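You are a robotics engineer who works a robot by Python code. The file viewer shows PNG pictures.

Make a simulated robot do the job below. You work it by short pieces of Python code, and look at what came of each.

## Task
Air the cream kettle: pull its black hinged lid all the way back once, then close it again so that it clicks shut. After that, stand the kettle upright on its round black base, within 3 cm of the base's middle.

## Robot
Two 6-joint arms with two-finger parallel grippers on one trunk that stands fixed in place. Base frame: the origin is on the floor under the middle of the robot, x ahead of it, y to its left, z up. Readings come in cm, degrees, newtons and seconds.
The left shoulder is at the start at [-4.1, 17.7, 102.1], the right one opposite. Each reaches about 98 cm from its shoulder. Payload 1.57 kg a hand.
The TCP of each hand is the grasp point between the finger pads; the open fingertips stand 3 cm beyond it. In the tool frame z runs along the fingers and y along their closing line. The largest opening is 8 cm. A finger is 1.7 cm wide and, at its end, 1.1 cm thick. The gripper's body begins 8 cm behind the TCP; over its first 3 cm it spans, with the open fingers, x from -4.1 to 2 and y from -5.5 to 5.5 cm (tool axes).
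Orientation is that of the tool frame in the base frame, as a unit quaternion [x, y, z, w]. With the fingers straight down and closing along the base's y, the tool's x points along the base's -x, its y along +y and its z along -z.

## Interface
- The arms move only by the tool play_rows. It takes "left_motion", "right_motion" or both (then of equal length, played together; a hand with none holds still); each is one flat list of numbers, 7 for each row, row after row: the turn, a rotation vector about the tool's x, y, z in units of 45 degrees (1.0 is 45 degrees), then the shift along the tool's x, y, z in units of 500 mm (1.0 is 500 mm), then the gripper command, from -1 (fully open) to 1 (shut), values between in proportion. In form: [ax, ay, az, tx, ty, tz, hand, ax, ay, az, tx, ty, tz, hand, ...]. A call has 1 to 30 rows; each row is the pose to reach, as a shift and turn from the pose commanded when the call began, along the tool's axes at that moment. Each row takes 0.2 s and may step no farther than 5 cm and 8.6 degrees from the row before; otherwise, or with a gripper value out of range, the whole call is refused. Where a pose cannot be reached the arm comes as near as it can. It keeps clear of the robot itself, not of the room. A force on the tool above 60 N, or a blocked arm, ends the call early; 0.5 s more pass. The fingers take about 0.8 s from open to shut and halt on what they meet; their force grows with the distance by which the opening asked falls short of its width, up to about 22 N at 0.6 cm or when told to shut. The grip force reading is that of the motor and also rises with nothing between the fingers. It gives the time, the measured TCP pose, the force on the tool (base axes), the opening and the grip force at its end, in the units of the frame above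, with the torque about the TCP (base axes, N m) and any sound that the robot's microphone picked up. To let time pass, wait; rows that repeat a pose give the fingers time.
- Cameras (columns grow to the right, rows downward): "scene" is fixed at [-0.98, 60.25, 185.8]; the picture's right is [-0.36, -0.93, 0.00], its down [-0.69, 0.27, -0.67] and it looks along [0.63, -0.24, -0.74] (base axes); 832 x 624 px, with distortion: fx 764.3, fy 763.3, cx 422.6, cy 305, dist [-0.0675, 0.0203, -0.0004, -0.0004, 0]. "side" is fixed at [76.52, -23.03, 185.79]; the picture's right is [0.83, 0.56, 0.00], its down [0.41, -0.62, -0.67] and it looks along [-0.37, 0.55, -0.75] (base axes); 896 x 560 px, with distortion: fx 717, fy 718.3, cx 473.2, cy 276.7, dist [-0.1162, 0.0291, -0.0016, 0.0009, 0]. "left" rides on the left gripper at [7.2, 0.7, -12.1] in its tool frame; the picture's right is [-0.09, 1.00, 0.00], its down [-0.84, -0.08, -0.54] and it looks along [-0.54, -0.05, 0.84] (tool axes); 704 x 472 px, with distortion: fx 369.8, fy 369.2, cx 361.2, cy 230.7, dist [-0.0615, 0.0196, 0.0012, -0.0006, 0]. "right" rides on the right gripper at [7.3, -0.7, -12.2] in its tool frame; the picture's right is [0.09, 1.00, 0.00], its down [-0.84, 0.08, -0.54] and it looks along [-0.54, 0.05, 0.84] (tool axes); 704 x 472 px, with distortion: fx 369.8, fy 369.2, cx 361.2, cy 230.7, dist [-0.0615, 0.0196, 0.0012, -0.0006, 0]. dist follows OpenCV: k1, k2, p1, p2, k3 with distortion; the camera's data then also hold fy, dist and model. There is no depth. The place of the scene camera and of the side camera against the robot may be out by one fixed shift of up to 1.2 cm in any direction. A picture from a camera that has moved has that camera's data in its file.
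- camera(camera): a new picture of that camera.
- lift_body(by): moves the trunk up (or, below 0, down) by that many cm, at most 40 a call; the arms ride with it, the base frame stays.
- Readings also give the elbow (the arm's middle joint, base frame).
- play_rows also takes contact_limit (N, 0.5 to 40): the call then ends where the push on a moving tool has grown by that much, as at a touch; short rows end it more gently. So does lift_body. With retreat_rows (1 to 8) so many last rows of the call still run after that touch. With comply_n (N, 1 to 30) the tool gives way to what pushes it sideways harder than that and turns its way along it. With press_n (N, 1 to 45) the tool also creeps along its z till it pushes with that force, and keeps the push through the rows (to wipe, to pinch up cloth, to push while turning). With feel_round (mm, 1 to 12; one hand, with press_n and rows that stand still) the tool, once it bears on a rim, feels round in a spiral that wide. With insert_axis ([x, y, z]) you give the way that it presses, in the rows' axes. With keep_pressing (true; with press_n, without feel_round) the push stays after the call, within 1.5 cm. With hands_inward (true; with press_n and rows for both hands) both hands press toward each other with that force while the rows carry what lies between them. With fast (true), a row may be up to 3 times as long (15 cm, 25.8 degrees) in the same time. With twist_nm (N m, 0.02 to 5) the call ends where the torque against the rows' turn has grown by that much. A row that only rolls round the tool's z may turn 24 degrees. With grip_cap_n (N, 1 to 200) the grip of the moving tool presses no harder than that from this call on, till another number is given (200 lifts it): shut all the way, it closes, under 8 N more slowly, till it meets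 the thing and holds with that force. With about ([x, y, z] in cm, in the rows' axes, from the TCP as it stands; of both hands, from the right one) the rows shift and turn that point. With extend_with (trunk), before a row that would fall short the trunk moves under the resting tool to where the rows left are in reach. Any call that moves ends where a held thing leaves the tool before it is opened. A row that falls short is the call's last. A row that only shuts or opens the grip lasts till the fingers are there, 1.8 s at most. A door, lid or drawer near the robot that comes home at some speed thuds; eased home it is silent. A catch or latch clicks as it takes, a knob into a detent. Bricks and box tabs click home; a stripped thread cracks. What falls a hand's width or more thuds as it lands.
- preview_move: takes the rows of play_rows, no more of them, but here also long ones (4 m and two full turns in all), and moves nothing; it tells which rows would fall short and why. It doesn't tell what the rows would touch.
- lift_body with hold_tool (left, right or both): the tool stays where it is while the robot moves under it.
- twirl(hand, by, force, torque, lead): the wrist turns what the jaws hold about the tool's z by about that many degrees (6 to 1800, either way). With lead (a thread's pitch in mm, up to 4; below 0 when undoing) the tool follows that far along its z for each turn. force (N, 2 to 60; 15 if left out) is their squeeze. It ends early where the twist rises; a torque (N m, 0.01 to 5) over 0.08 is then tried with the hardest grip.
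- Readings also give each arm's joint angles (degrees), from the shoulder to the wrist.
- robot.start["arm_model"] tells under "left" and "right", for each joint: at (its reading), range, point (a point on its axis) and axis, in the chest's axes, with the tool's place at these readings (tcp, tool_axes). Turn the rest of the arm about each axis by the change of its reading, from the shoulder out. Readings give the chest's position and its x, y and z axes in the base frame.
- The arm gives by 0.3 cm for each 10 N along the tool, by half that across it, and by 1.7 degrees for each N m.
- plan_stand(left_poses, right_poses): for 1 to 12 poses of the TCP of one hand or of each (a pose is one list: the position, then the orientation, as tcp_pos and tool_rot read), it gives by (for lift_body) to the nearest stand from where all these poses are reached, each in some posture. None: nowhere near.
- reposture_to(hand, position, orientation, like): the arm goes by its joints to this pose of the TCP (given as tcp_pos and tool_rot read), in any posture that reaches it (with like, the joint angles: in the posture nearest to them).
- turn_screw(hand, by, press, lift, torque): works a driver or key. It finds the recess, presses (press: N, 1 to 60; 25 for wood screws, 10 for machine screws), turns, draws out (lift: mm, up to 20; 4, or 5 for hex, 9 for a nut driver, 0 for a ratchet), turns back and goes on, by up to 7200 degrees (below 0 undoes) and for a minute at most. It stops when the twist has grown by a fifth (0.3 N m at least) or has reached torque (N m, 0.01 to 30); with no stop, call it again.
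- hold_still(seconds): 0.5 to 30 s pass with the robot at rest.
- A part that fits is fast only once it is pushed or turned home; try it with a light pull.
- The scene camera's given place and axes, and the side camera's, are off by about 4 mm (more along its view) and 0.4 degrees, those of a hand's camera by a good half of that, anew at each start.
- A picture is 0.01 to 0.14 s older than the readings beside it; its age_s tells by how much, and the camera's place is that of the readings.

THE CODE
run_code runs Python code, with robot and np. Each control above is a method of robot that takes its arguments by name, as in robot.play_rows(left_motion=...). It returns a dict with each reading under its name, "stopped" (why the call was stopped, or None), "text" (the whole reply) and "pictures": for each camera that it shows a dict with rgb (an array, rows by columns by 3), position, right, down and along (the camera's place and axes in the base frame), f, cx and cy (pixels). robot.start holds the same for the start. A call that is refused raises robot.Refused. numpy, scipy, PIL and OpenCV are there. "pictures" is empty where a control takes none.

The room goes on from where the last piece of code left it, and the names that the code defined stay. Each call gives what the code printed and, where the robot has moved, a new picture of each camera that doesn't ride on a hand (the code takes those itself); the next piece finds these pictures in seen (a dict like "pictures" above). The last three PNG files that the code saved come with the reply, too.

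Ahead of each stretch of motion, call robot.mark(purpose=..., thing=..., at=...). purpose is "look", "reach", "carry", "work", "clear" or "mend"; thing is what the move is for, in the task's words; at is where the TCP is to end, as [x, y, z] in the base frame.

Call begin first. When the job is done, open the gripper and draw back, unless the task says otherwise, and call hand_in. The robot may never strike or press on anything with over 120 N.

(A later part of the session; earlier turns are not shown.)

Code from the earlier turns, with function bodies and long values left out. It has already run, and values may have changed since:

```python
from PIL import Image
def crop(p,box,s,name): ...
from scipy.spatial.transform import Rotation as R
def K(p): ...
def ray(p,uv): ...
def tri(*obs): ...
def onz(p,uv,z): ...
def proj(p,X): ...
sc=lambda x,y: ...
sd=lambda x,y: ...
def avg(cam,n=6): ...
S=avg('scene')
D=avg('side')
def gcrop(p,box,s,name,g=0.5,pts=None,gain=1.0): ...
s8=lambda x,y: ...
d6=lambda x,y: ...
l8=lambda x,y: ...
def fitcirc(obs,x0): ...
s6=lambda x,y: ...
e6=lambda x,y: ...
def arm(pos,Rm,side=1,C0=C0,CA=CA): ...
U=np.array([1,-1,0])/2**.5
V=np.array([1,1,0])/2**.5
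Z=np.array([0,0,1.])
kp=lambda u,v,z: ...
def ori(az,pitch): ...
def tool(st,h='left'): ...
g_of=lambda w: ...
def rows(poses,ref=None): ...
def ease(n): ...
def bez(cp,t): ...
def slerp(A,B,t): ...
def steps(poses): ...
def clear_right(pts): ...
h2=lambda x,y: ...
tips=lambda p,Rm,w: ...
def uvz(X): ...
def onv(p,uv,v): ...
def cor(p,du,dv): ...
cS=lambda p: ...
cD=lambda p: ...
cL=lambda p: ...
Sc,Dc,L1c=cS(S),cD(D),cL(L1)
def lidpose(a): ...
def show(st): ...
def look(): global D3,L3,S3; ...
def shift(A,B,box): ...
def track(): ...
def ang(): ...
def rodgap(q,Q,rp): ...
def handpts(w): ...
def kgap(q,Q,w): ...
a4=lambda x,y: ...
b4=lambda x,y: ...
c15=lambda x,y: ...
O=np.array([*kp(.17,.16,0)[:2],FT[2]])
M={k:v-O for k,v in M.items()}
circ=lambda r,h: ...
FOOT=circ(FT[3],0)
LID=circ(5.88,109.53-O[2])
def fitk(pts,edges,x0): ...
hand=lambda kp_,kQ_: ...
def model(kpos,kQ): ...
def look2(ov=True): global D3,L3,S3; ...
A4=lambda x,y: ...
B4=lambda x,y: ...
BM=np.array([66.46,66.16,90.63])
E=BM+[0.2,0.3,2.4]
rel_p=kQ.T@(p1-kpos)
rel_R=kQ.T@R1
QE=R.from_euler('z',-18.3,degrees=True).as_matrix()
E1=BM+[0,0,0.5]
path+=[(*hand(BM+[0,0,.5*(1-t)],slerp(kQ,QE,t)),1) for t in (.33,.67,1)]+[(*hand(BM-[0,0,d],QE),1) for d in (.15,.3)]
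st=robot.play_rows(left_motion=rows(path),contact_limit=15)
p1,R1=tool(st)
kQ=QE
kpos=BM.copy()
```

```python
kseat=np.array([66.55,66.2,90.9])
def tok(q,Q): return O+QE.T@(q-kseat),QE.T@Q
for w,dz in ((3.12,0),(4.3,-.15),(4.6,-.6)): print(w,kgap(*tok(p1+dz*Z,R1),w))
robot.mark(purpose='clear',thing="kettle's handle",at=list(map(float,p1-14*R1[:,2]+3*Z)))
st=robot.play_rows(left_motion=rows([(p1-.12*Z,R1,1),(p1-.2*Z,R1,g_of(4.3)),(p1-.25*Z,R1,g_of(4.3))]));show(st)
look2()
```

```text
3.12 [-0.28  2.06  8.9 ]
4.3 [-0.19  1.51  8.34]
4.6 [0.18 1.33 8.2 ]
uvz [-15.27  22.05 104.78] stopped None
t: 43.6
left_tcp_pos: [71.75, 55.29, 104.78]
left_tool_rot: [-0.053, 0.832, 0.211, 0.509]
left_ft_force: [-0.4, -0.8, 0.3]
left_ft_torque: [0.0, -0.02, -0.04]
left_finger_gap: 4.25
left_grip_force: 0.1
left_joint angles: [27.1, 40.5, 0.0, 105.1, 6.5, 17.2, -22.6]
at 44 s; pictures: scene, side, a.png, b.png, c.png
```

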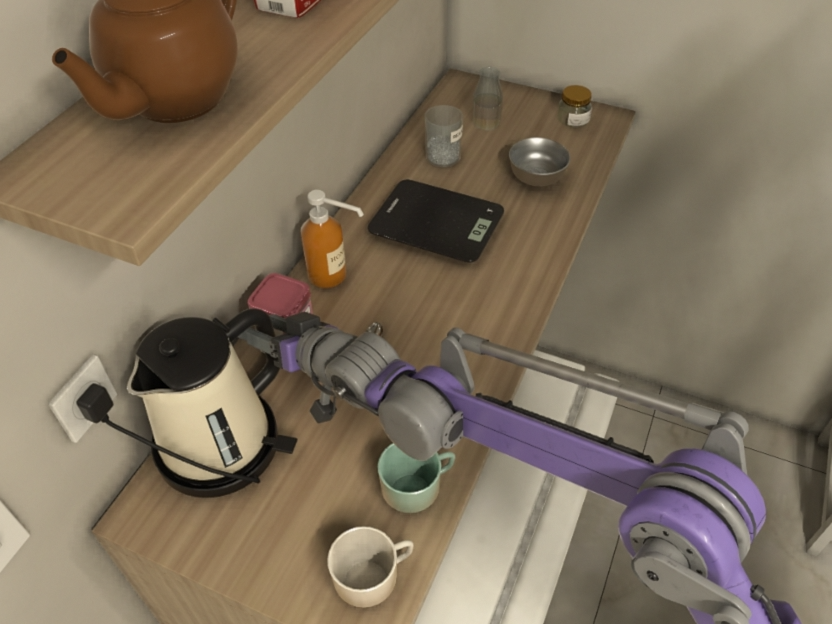

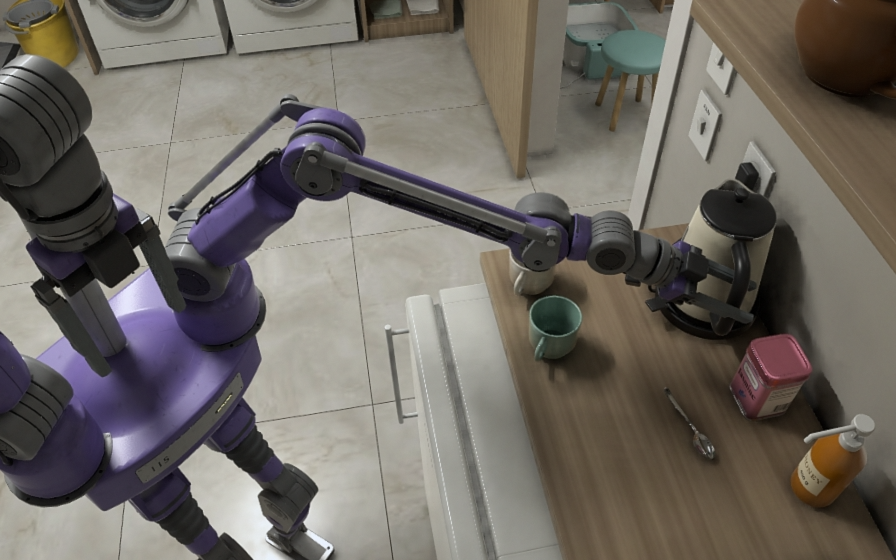

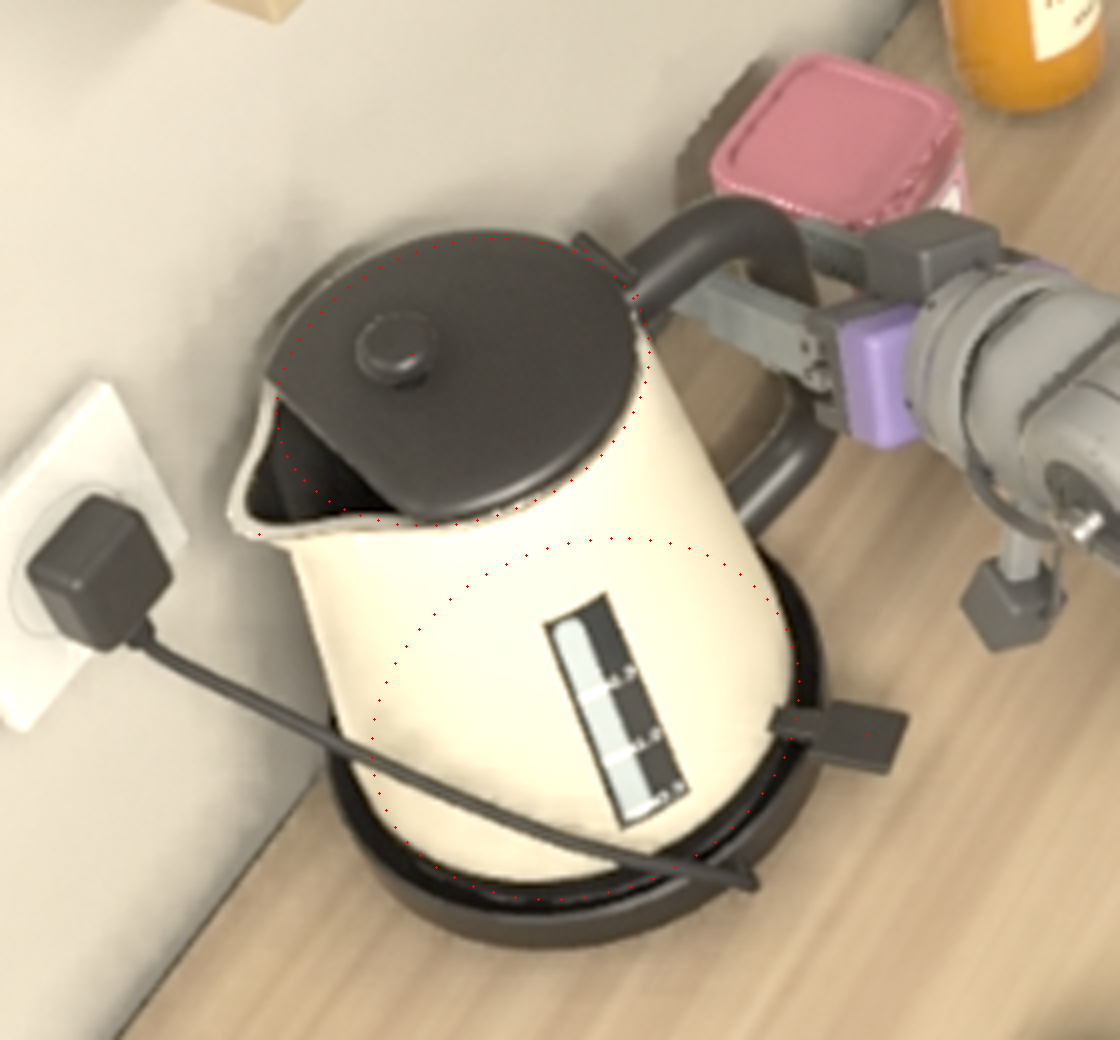

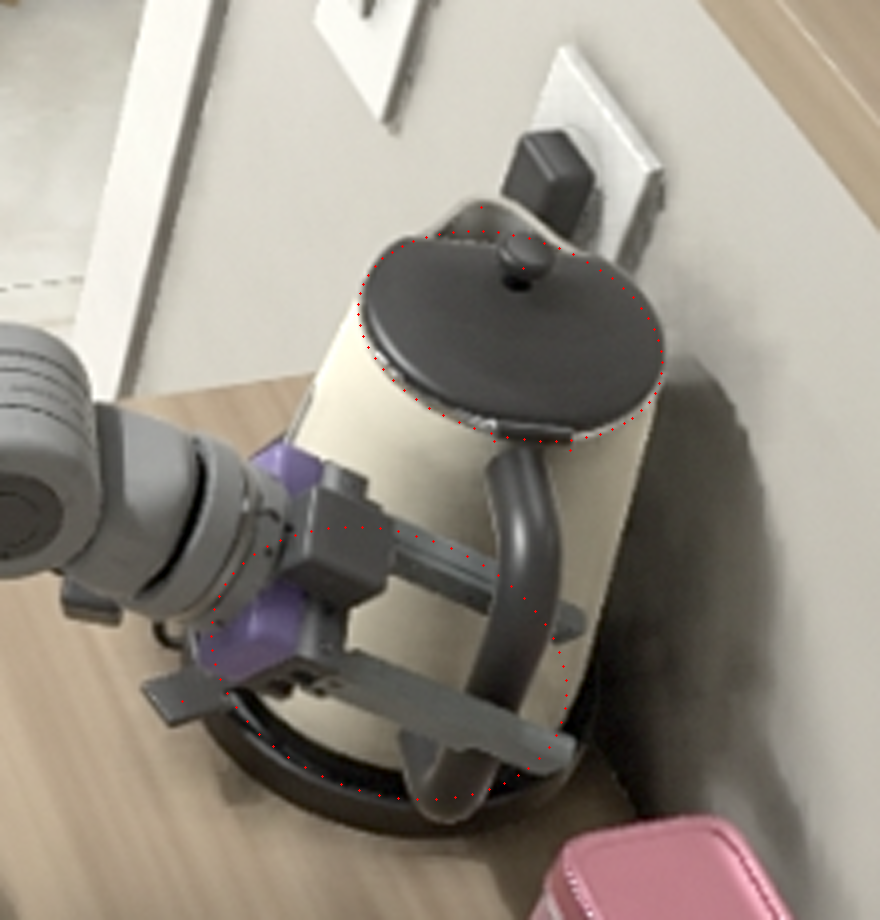

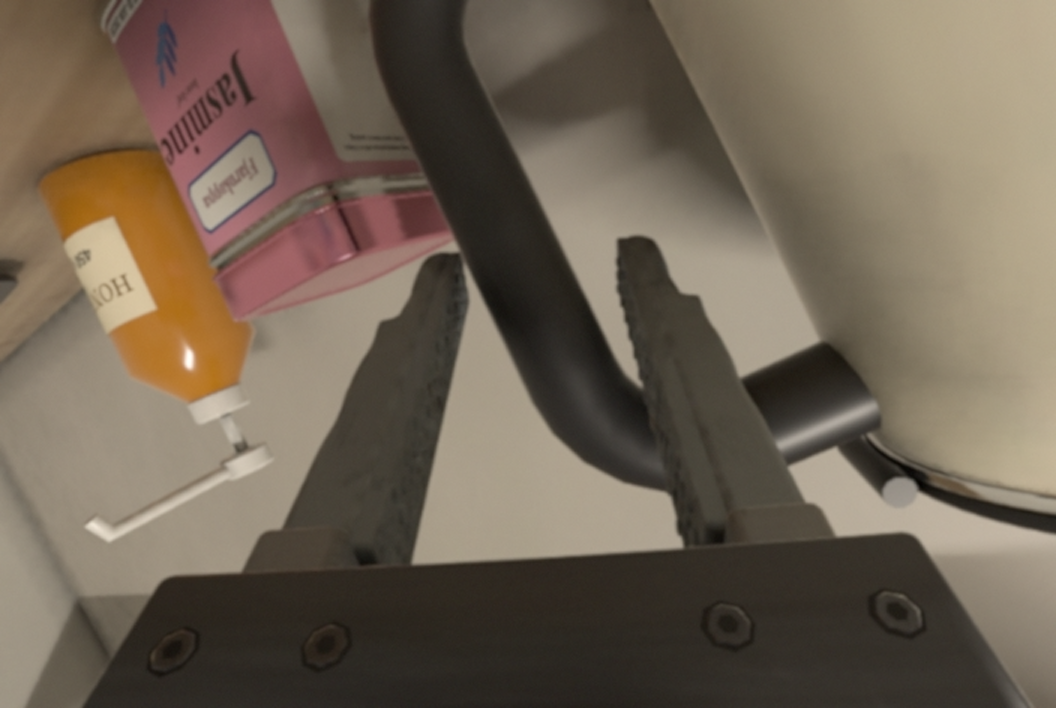

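```python
p1,R1=tool(st);hz=R1[:,2]*[1,1,0];hz/=np.linalg.norm(hz)
END=p1-16*hz+10*Z+[0,-2,0];RE=ori(25,40)
path=[]
for t in ease(12):
    q=bez([p1,p1-9*hz+0.8*Z,END],t)
    path.append((q,slerp(R1,RE,max(0,(t-.25)/.75)),g_of(4.3 if t<.55 else 8)))
print(steps(path))
for q,Q,g in path: print(q,kgap(*tok(q,Q),(1-g)*4),arm(q,Q)[0])
pv=robot.preview_move(left_motion=rows(path))['text'];print(pv);assert 'every row' in pv
Sb,Db=S3,D3
robot.mark(purpose='clear',thing="cream kettle",at=list(map(float,END)))
st=robot.play_rows(left_motion=rows(path));show(st)
look2(False)
print(shift(Sb,S3,(150,325,200,385)),shift(Db,D3,(715,182,770,225)))
```

```text
[2.5  4.11]
[ 71.43  55.13 104.81] [0.15 1.34 8.19] [ 27.18  39.85 105.49   6.67  17.31 -22.85]
[ 70.56  54.7  104.94] [0.2  1.46 8.29] [ 27.19  38.12 106.66   6.71  17.31 -22.89]
[ 69.27  54.02 105.24] [0.47 1.85 8.63] [ 27.19  35.54 108.14   6.72  17.31 -22.9 ]
[ 67.68  53.16 105.76] [1.18 2.17 9.05] [ 27.17  32.31 109.4    6.52  17.52 -22.48]
[ 65.93  52.15 106.57] [2.5  3.01 9.77] [ 27.07  28.59 108.56   5.14  20.14 -18.32]
[ 64.12  51.04 107.68] [ 4.42  4.38 10.89] [ 26.97  24.69 106.94   4.4   22.93 -14.6 ]
[ 62.37  49.9  109.05] [ 6.4   4.45 10.61] [ 26.88  20.85 104.59   4.18  25.74 -11.36]
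[ 60.77  48.8  110.57] [ 8.6   6.21 12.16] [ 26.8   17.36 101.71   4.31  28.38  -8.62]
[ 59.4   47.8  112.11] [10.64  7.78 13.67] [26.73 14.44 98.66  4.63 30.7  -6.38]
[ 58.33  46.98 113.46] [12.32  9.09 14.93] [26.68 12.26 95.9   5.   32.55 -4.68]
[ 57.64  46.44 114.42] [13.47  9.97 15.79] [26.65 10.9  93.91  5.3  33.77 -3.6 ]
[ 57.39  46.24 114.78] [13.9 10.3 16.1] [26.64 10.43 93.17  5.41 34.21 -3.21]
every row is in reach
uvz [-19.03   5.25 114.86] stopped None
t: 46.4
left_tcp_pos: [57.21, 46.07, 114.86]
left_tool_rot: [-0.193, 0.885, 0.094, 0.413]
left_ft_force: [0.6, 0.8, 0.0]
left_ft_torque: [0.0, 0.0, -0.02]
left_finger_gap: 7.96
left_grip_force: 0.1
left_joint angles: [26.4, 10.2, 0.0, 93.2, 5.0, 34.2, -3.1]
[0. 0. 1.] [0. 0. 1.]
at 46 s; pictures: scene, side, a.png, b.png, c.png
```

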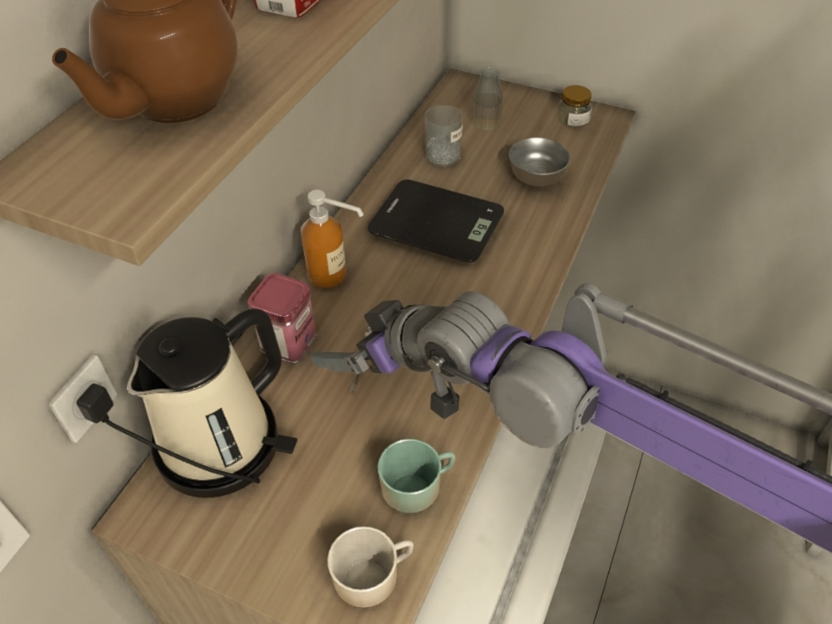

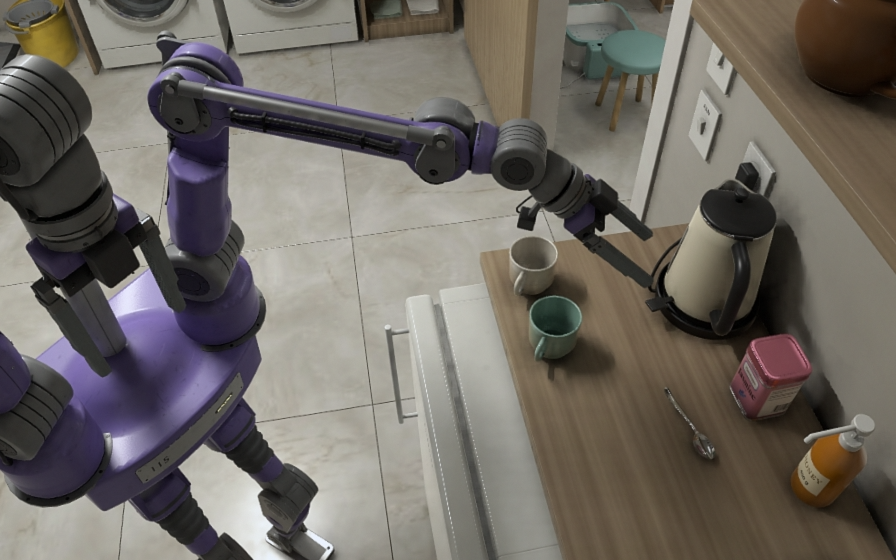

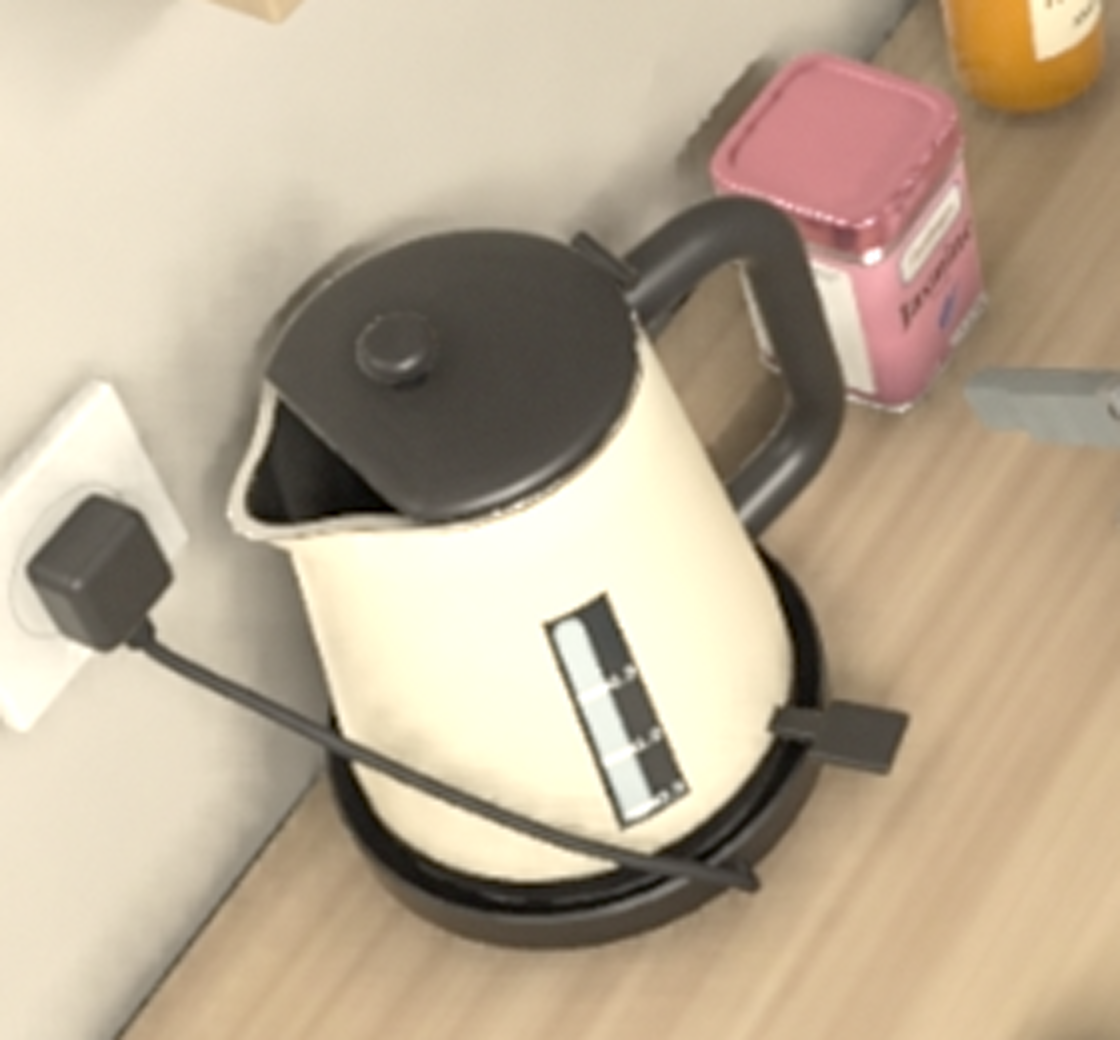

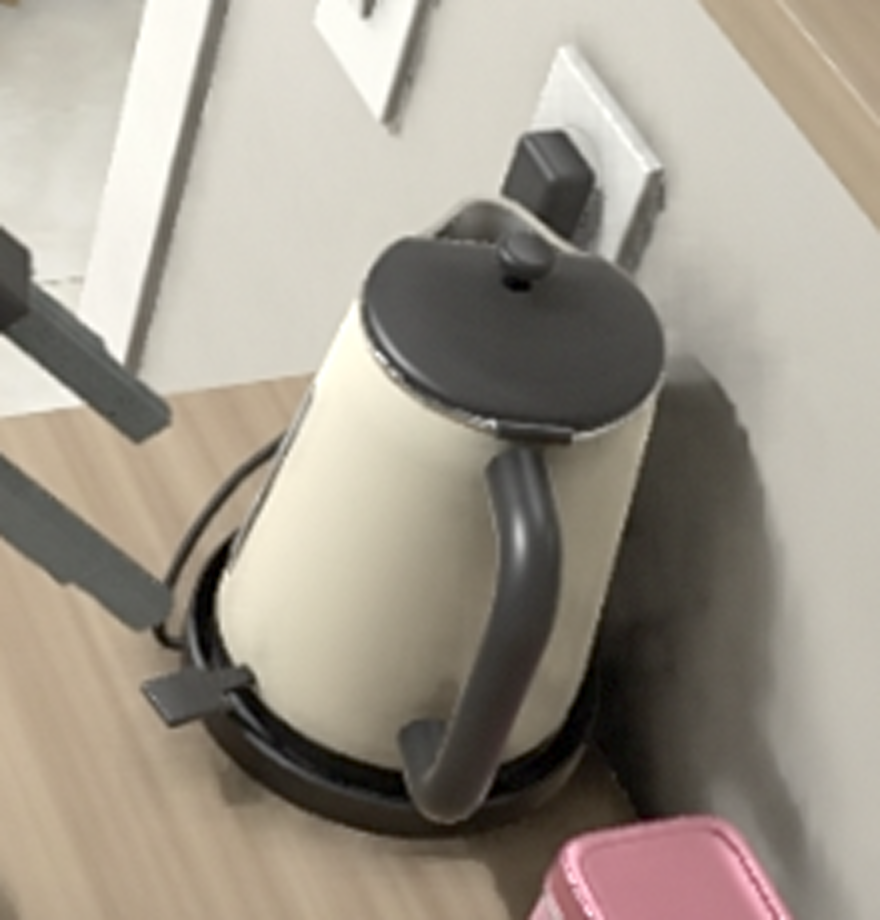

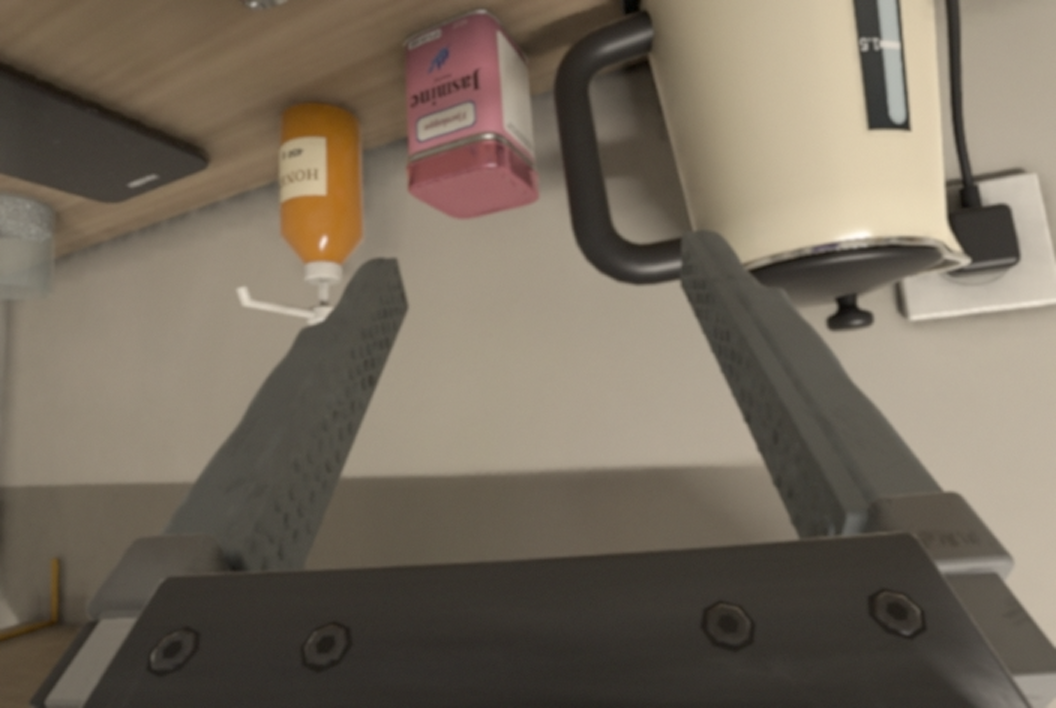

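```python
kpos,kQ=fitk([(Sc,'knob',A4(397,347)),(Sc,'spout',A4(238,524)),(Sc,'sw',A4(861,735)),(Sc,'hf',A4(578,238)),(Sc,'hn',A4(632,278)),(Dc,'knob',B4(527,255)),(Dc,'hn',B4(495,428)),(Dc,'hf',B4(572,436)),(Dc,'sw',B4(184,696)),(Dc,'spout',B4(483,198))],
  [(Sc,LID,[A4(*q) for q in [(305,320),(385,255),(490,230),(637,345),(598,432),(495,500)]]),(Dc,LID,[B4(*q) for q in [(362,295),(400,367),(470,412),(665,350),(635,290),(630,412)]])],np.r_[BM,R.from_matrix(QE).as_rotvec()])
print('off middle',np.linalg.norm(kpos[:2]-BM[:2]))
print('switch in kettle',kQ.T@(tri((Sc,A4(861,735)),(Dc,B4(184,696)))[0]-kpos),M['sw'])
for n,b in dict(green=(376,436,458,514),cream=(326,524,416,606),tin=(270,276,316,330),honey=(300,188,365,290),scale=(385,180,470,235),base=(170,484,240,500),plug=(76,382,114,424)).items(): print(n,shift(S,S3,b))
print('spoon',shift(D,D3,(690,425,720,462)))
```

```text
foot centre [66.42 66.11 91.1 ] axis [0.   0.01 1.  ] tilt 0.8 rot(u,v,z) [ -0.59  -0.53 -19.22] res 2.34 lowest 91.0
off middle 0.06381680974773885
switch in kettle [ -2.88 -10.62   1.82] [ -2.99 -10.79   2.3 ]
green [0. 0. 1.]
cream [0. 0. 1.]
tin [ 0.17 -0.17  0.83]
honey [0.17 0.   0.98]
scale [0.   0.   0.99]
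base [-0.67  0.    0.99]
plug [0. 0. 1.]
spoon [0.   0.   0.91]
at 46 s; pictures: none, as the robot has not moved
```

```python
S4=avg('scene',4);D4=avg('side',4)
def pair(A,ba,B,bb,name):
    gcrop(A,ba,14,'t1.png',0.6,gain=2.2);gcrop(B,bb,14,'t2.png',0.6,gain=2.2)
    im=np.concatenate([np.array(Image.open('t1.png')),np.array(Image.open('t2.png'))],1)
    import os;os.remove('t1.png');os.remove('t2.png');Image.fromarray(im).save(name)
pair(S,(490,330,540,375),D,(543,478,593,523),'a.png')
pair(S4,(253,420,303,465),D4,(636,280,686,325),'b.png')
```

```text
at 46 s; pictures: a.png, b.png
```

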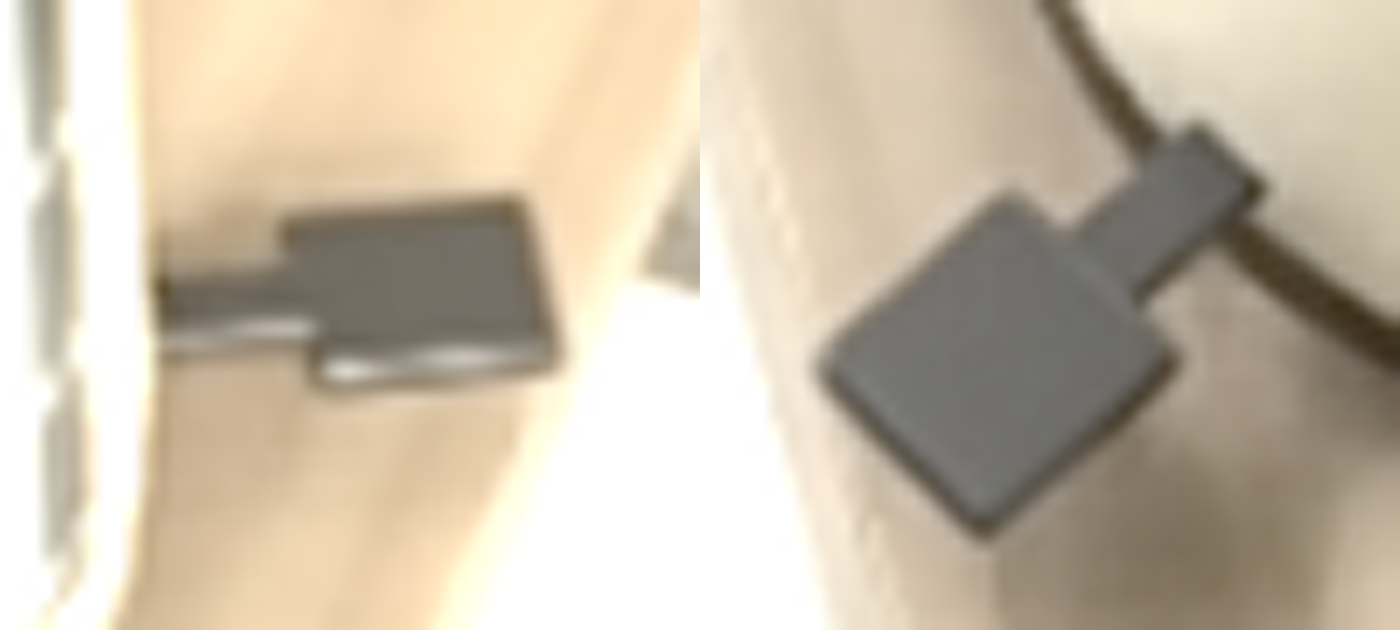

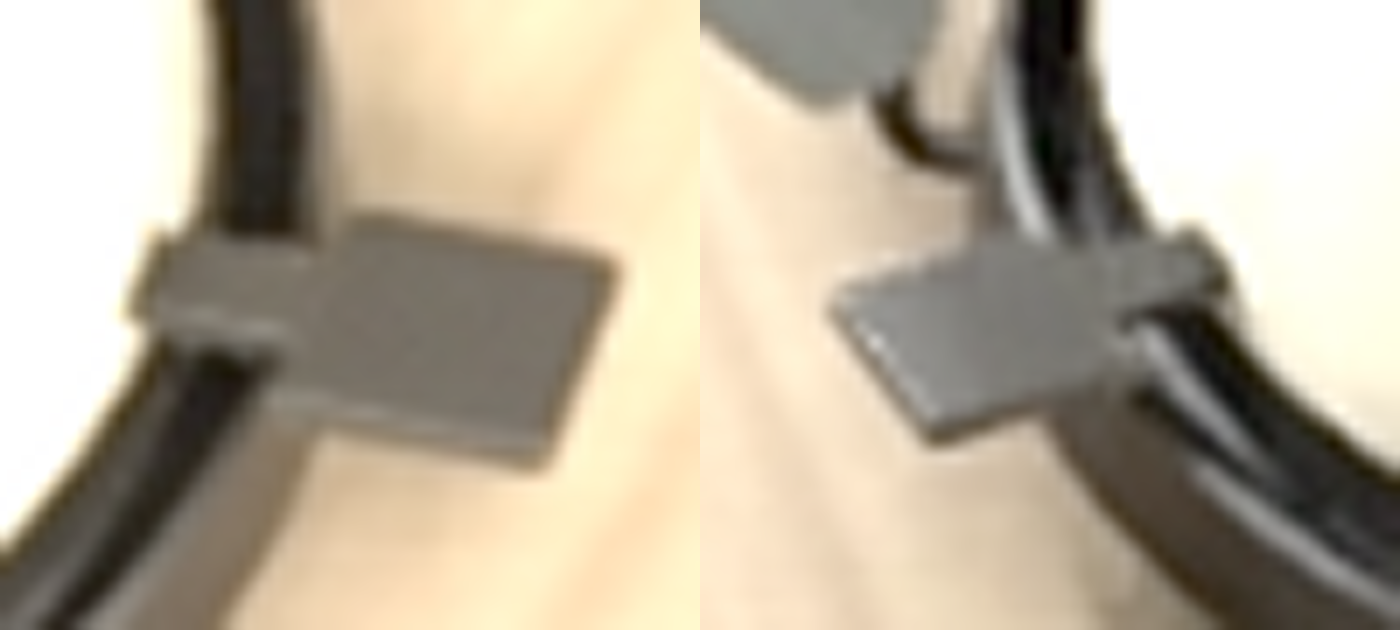

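```python
def T(b1,b2,a,b): return tri((Sc,(b1[0]+(a[0]+.5)/14-.5,b1[1]+(a[1]+.5)/14-.5)),(Dc,(b2[0]+(b[0]-700+.5)/14-.5,b2[1]+(b[1]+.5)/14-.5)))
print('before');
for a,b in [((560,340),(822,360)),((525,195),(983,515)),((312,358),(1008,190)),((280,215),(1180,345)),((145,298),(1225,150))]: print(T((490,330),(543,478),a,b))
print('after')
for a,b in [((547,445),(830,295)),((622,262),(932,425)),((270,392),(1015,228)),((358,212),(1125,355)),((150,272),(1210,258))]: print(T((253,420),(636,280),a,b))
```

```text
before
(array([62.84, 17.09, 92.29]), array([0.02, 0.02]))
(array([64.92, 16.53, 92.28]), array([0.06, 0.06]))
(array([63.55, 19.74, 92.27]), array([0.08, 0.08]))
(array([65.69, 19.2 , 92.19]), array([0.02, 0.02]))
(array([65.08, 21.2 , 92.31]), array([0.03, 0.03]))
after
(array([58.45, 56.5 , 93.27]), array([0.03, 0.03]))
(array([60.3 , 55.26, 93.3 ]), array([0.02, 0.02]))
(array([59.96, 58.87, 93.23]), array([0.15, 0.15]))
(array([61.82, 57.6 , 93.28]), array([0.02, 0.02]))
(array([62.04, 59.76, 93.06]), array([0., 0.]))
at 46 s; pictures: none, as the robot has not moved
```

Request:
hand_in()

```text
Handed in.
```

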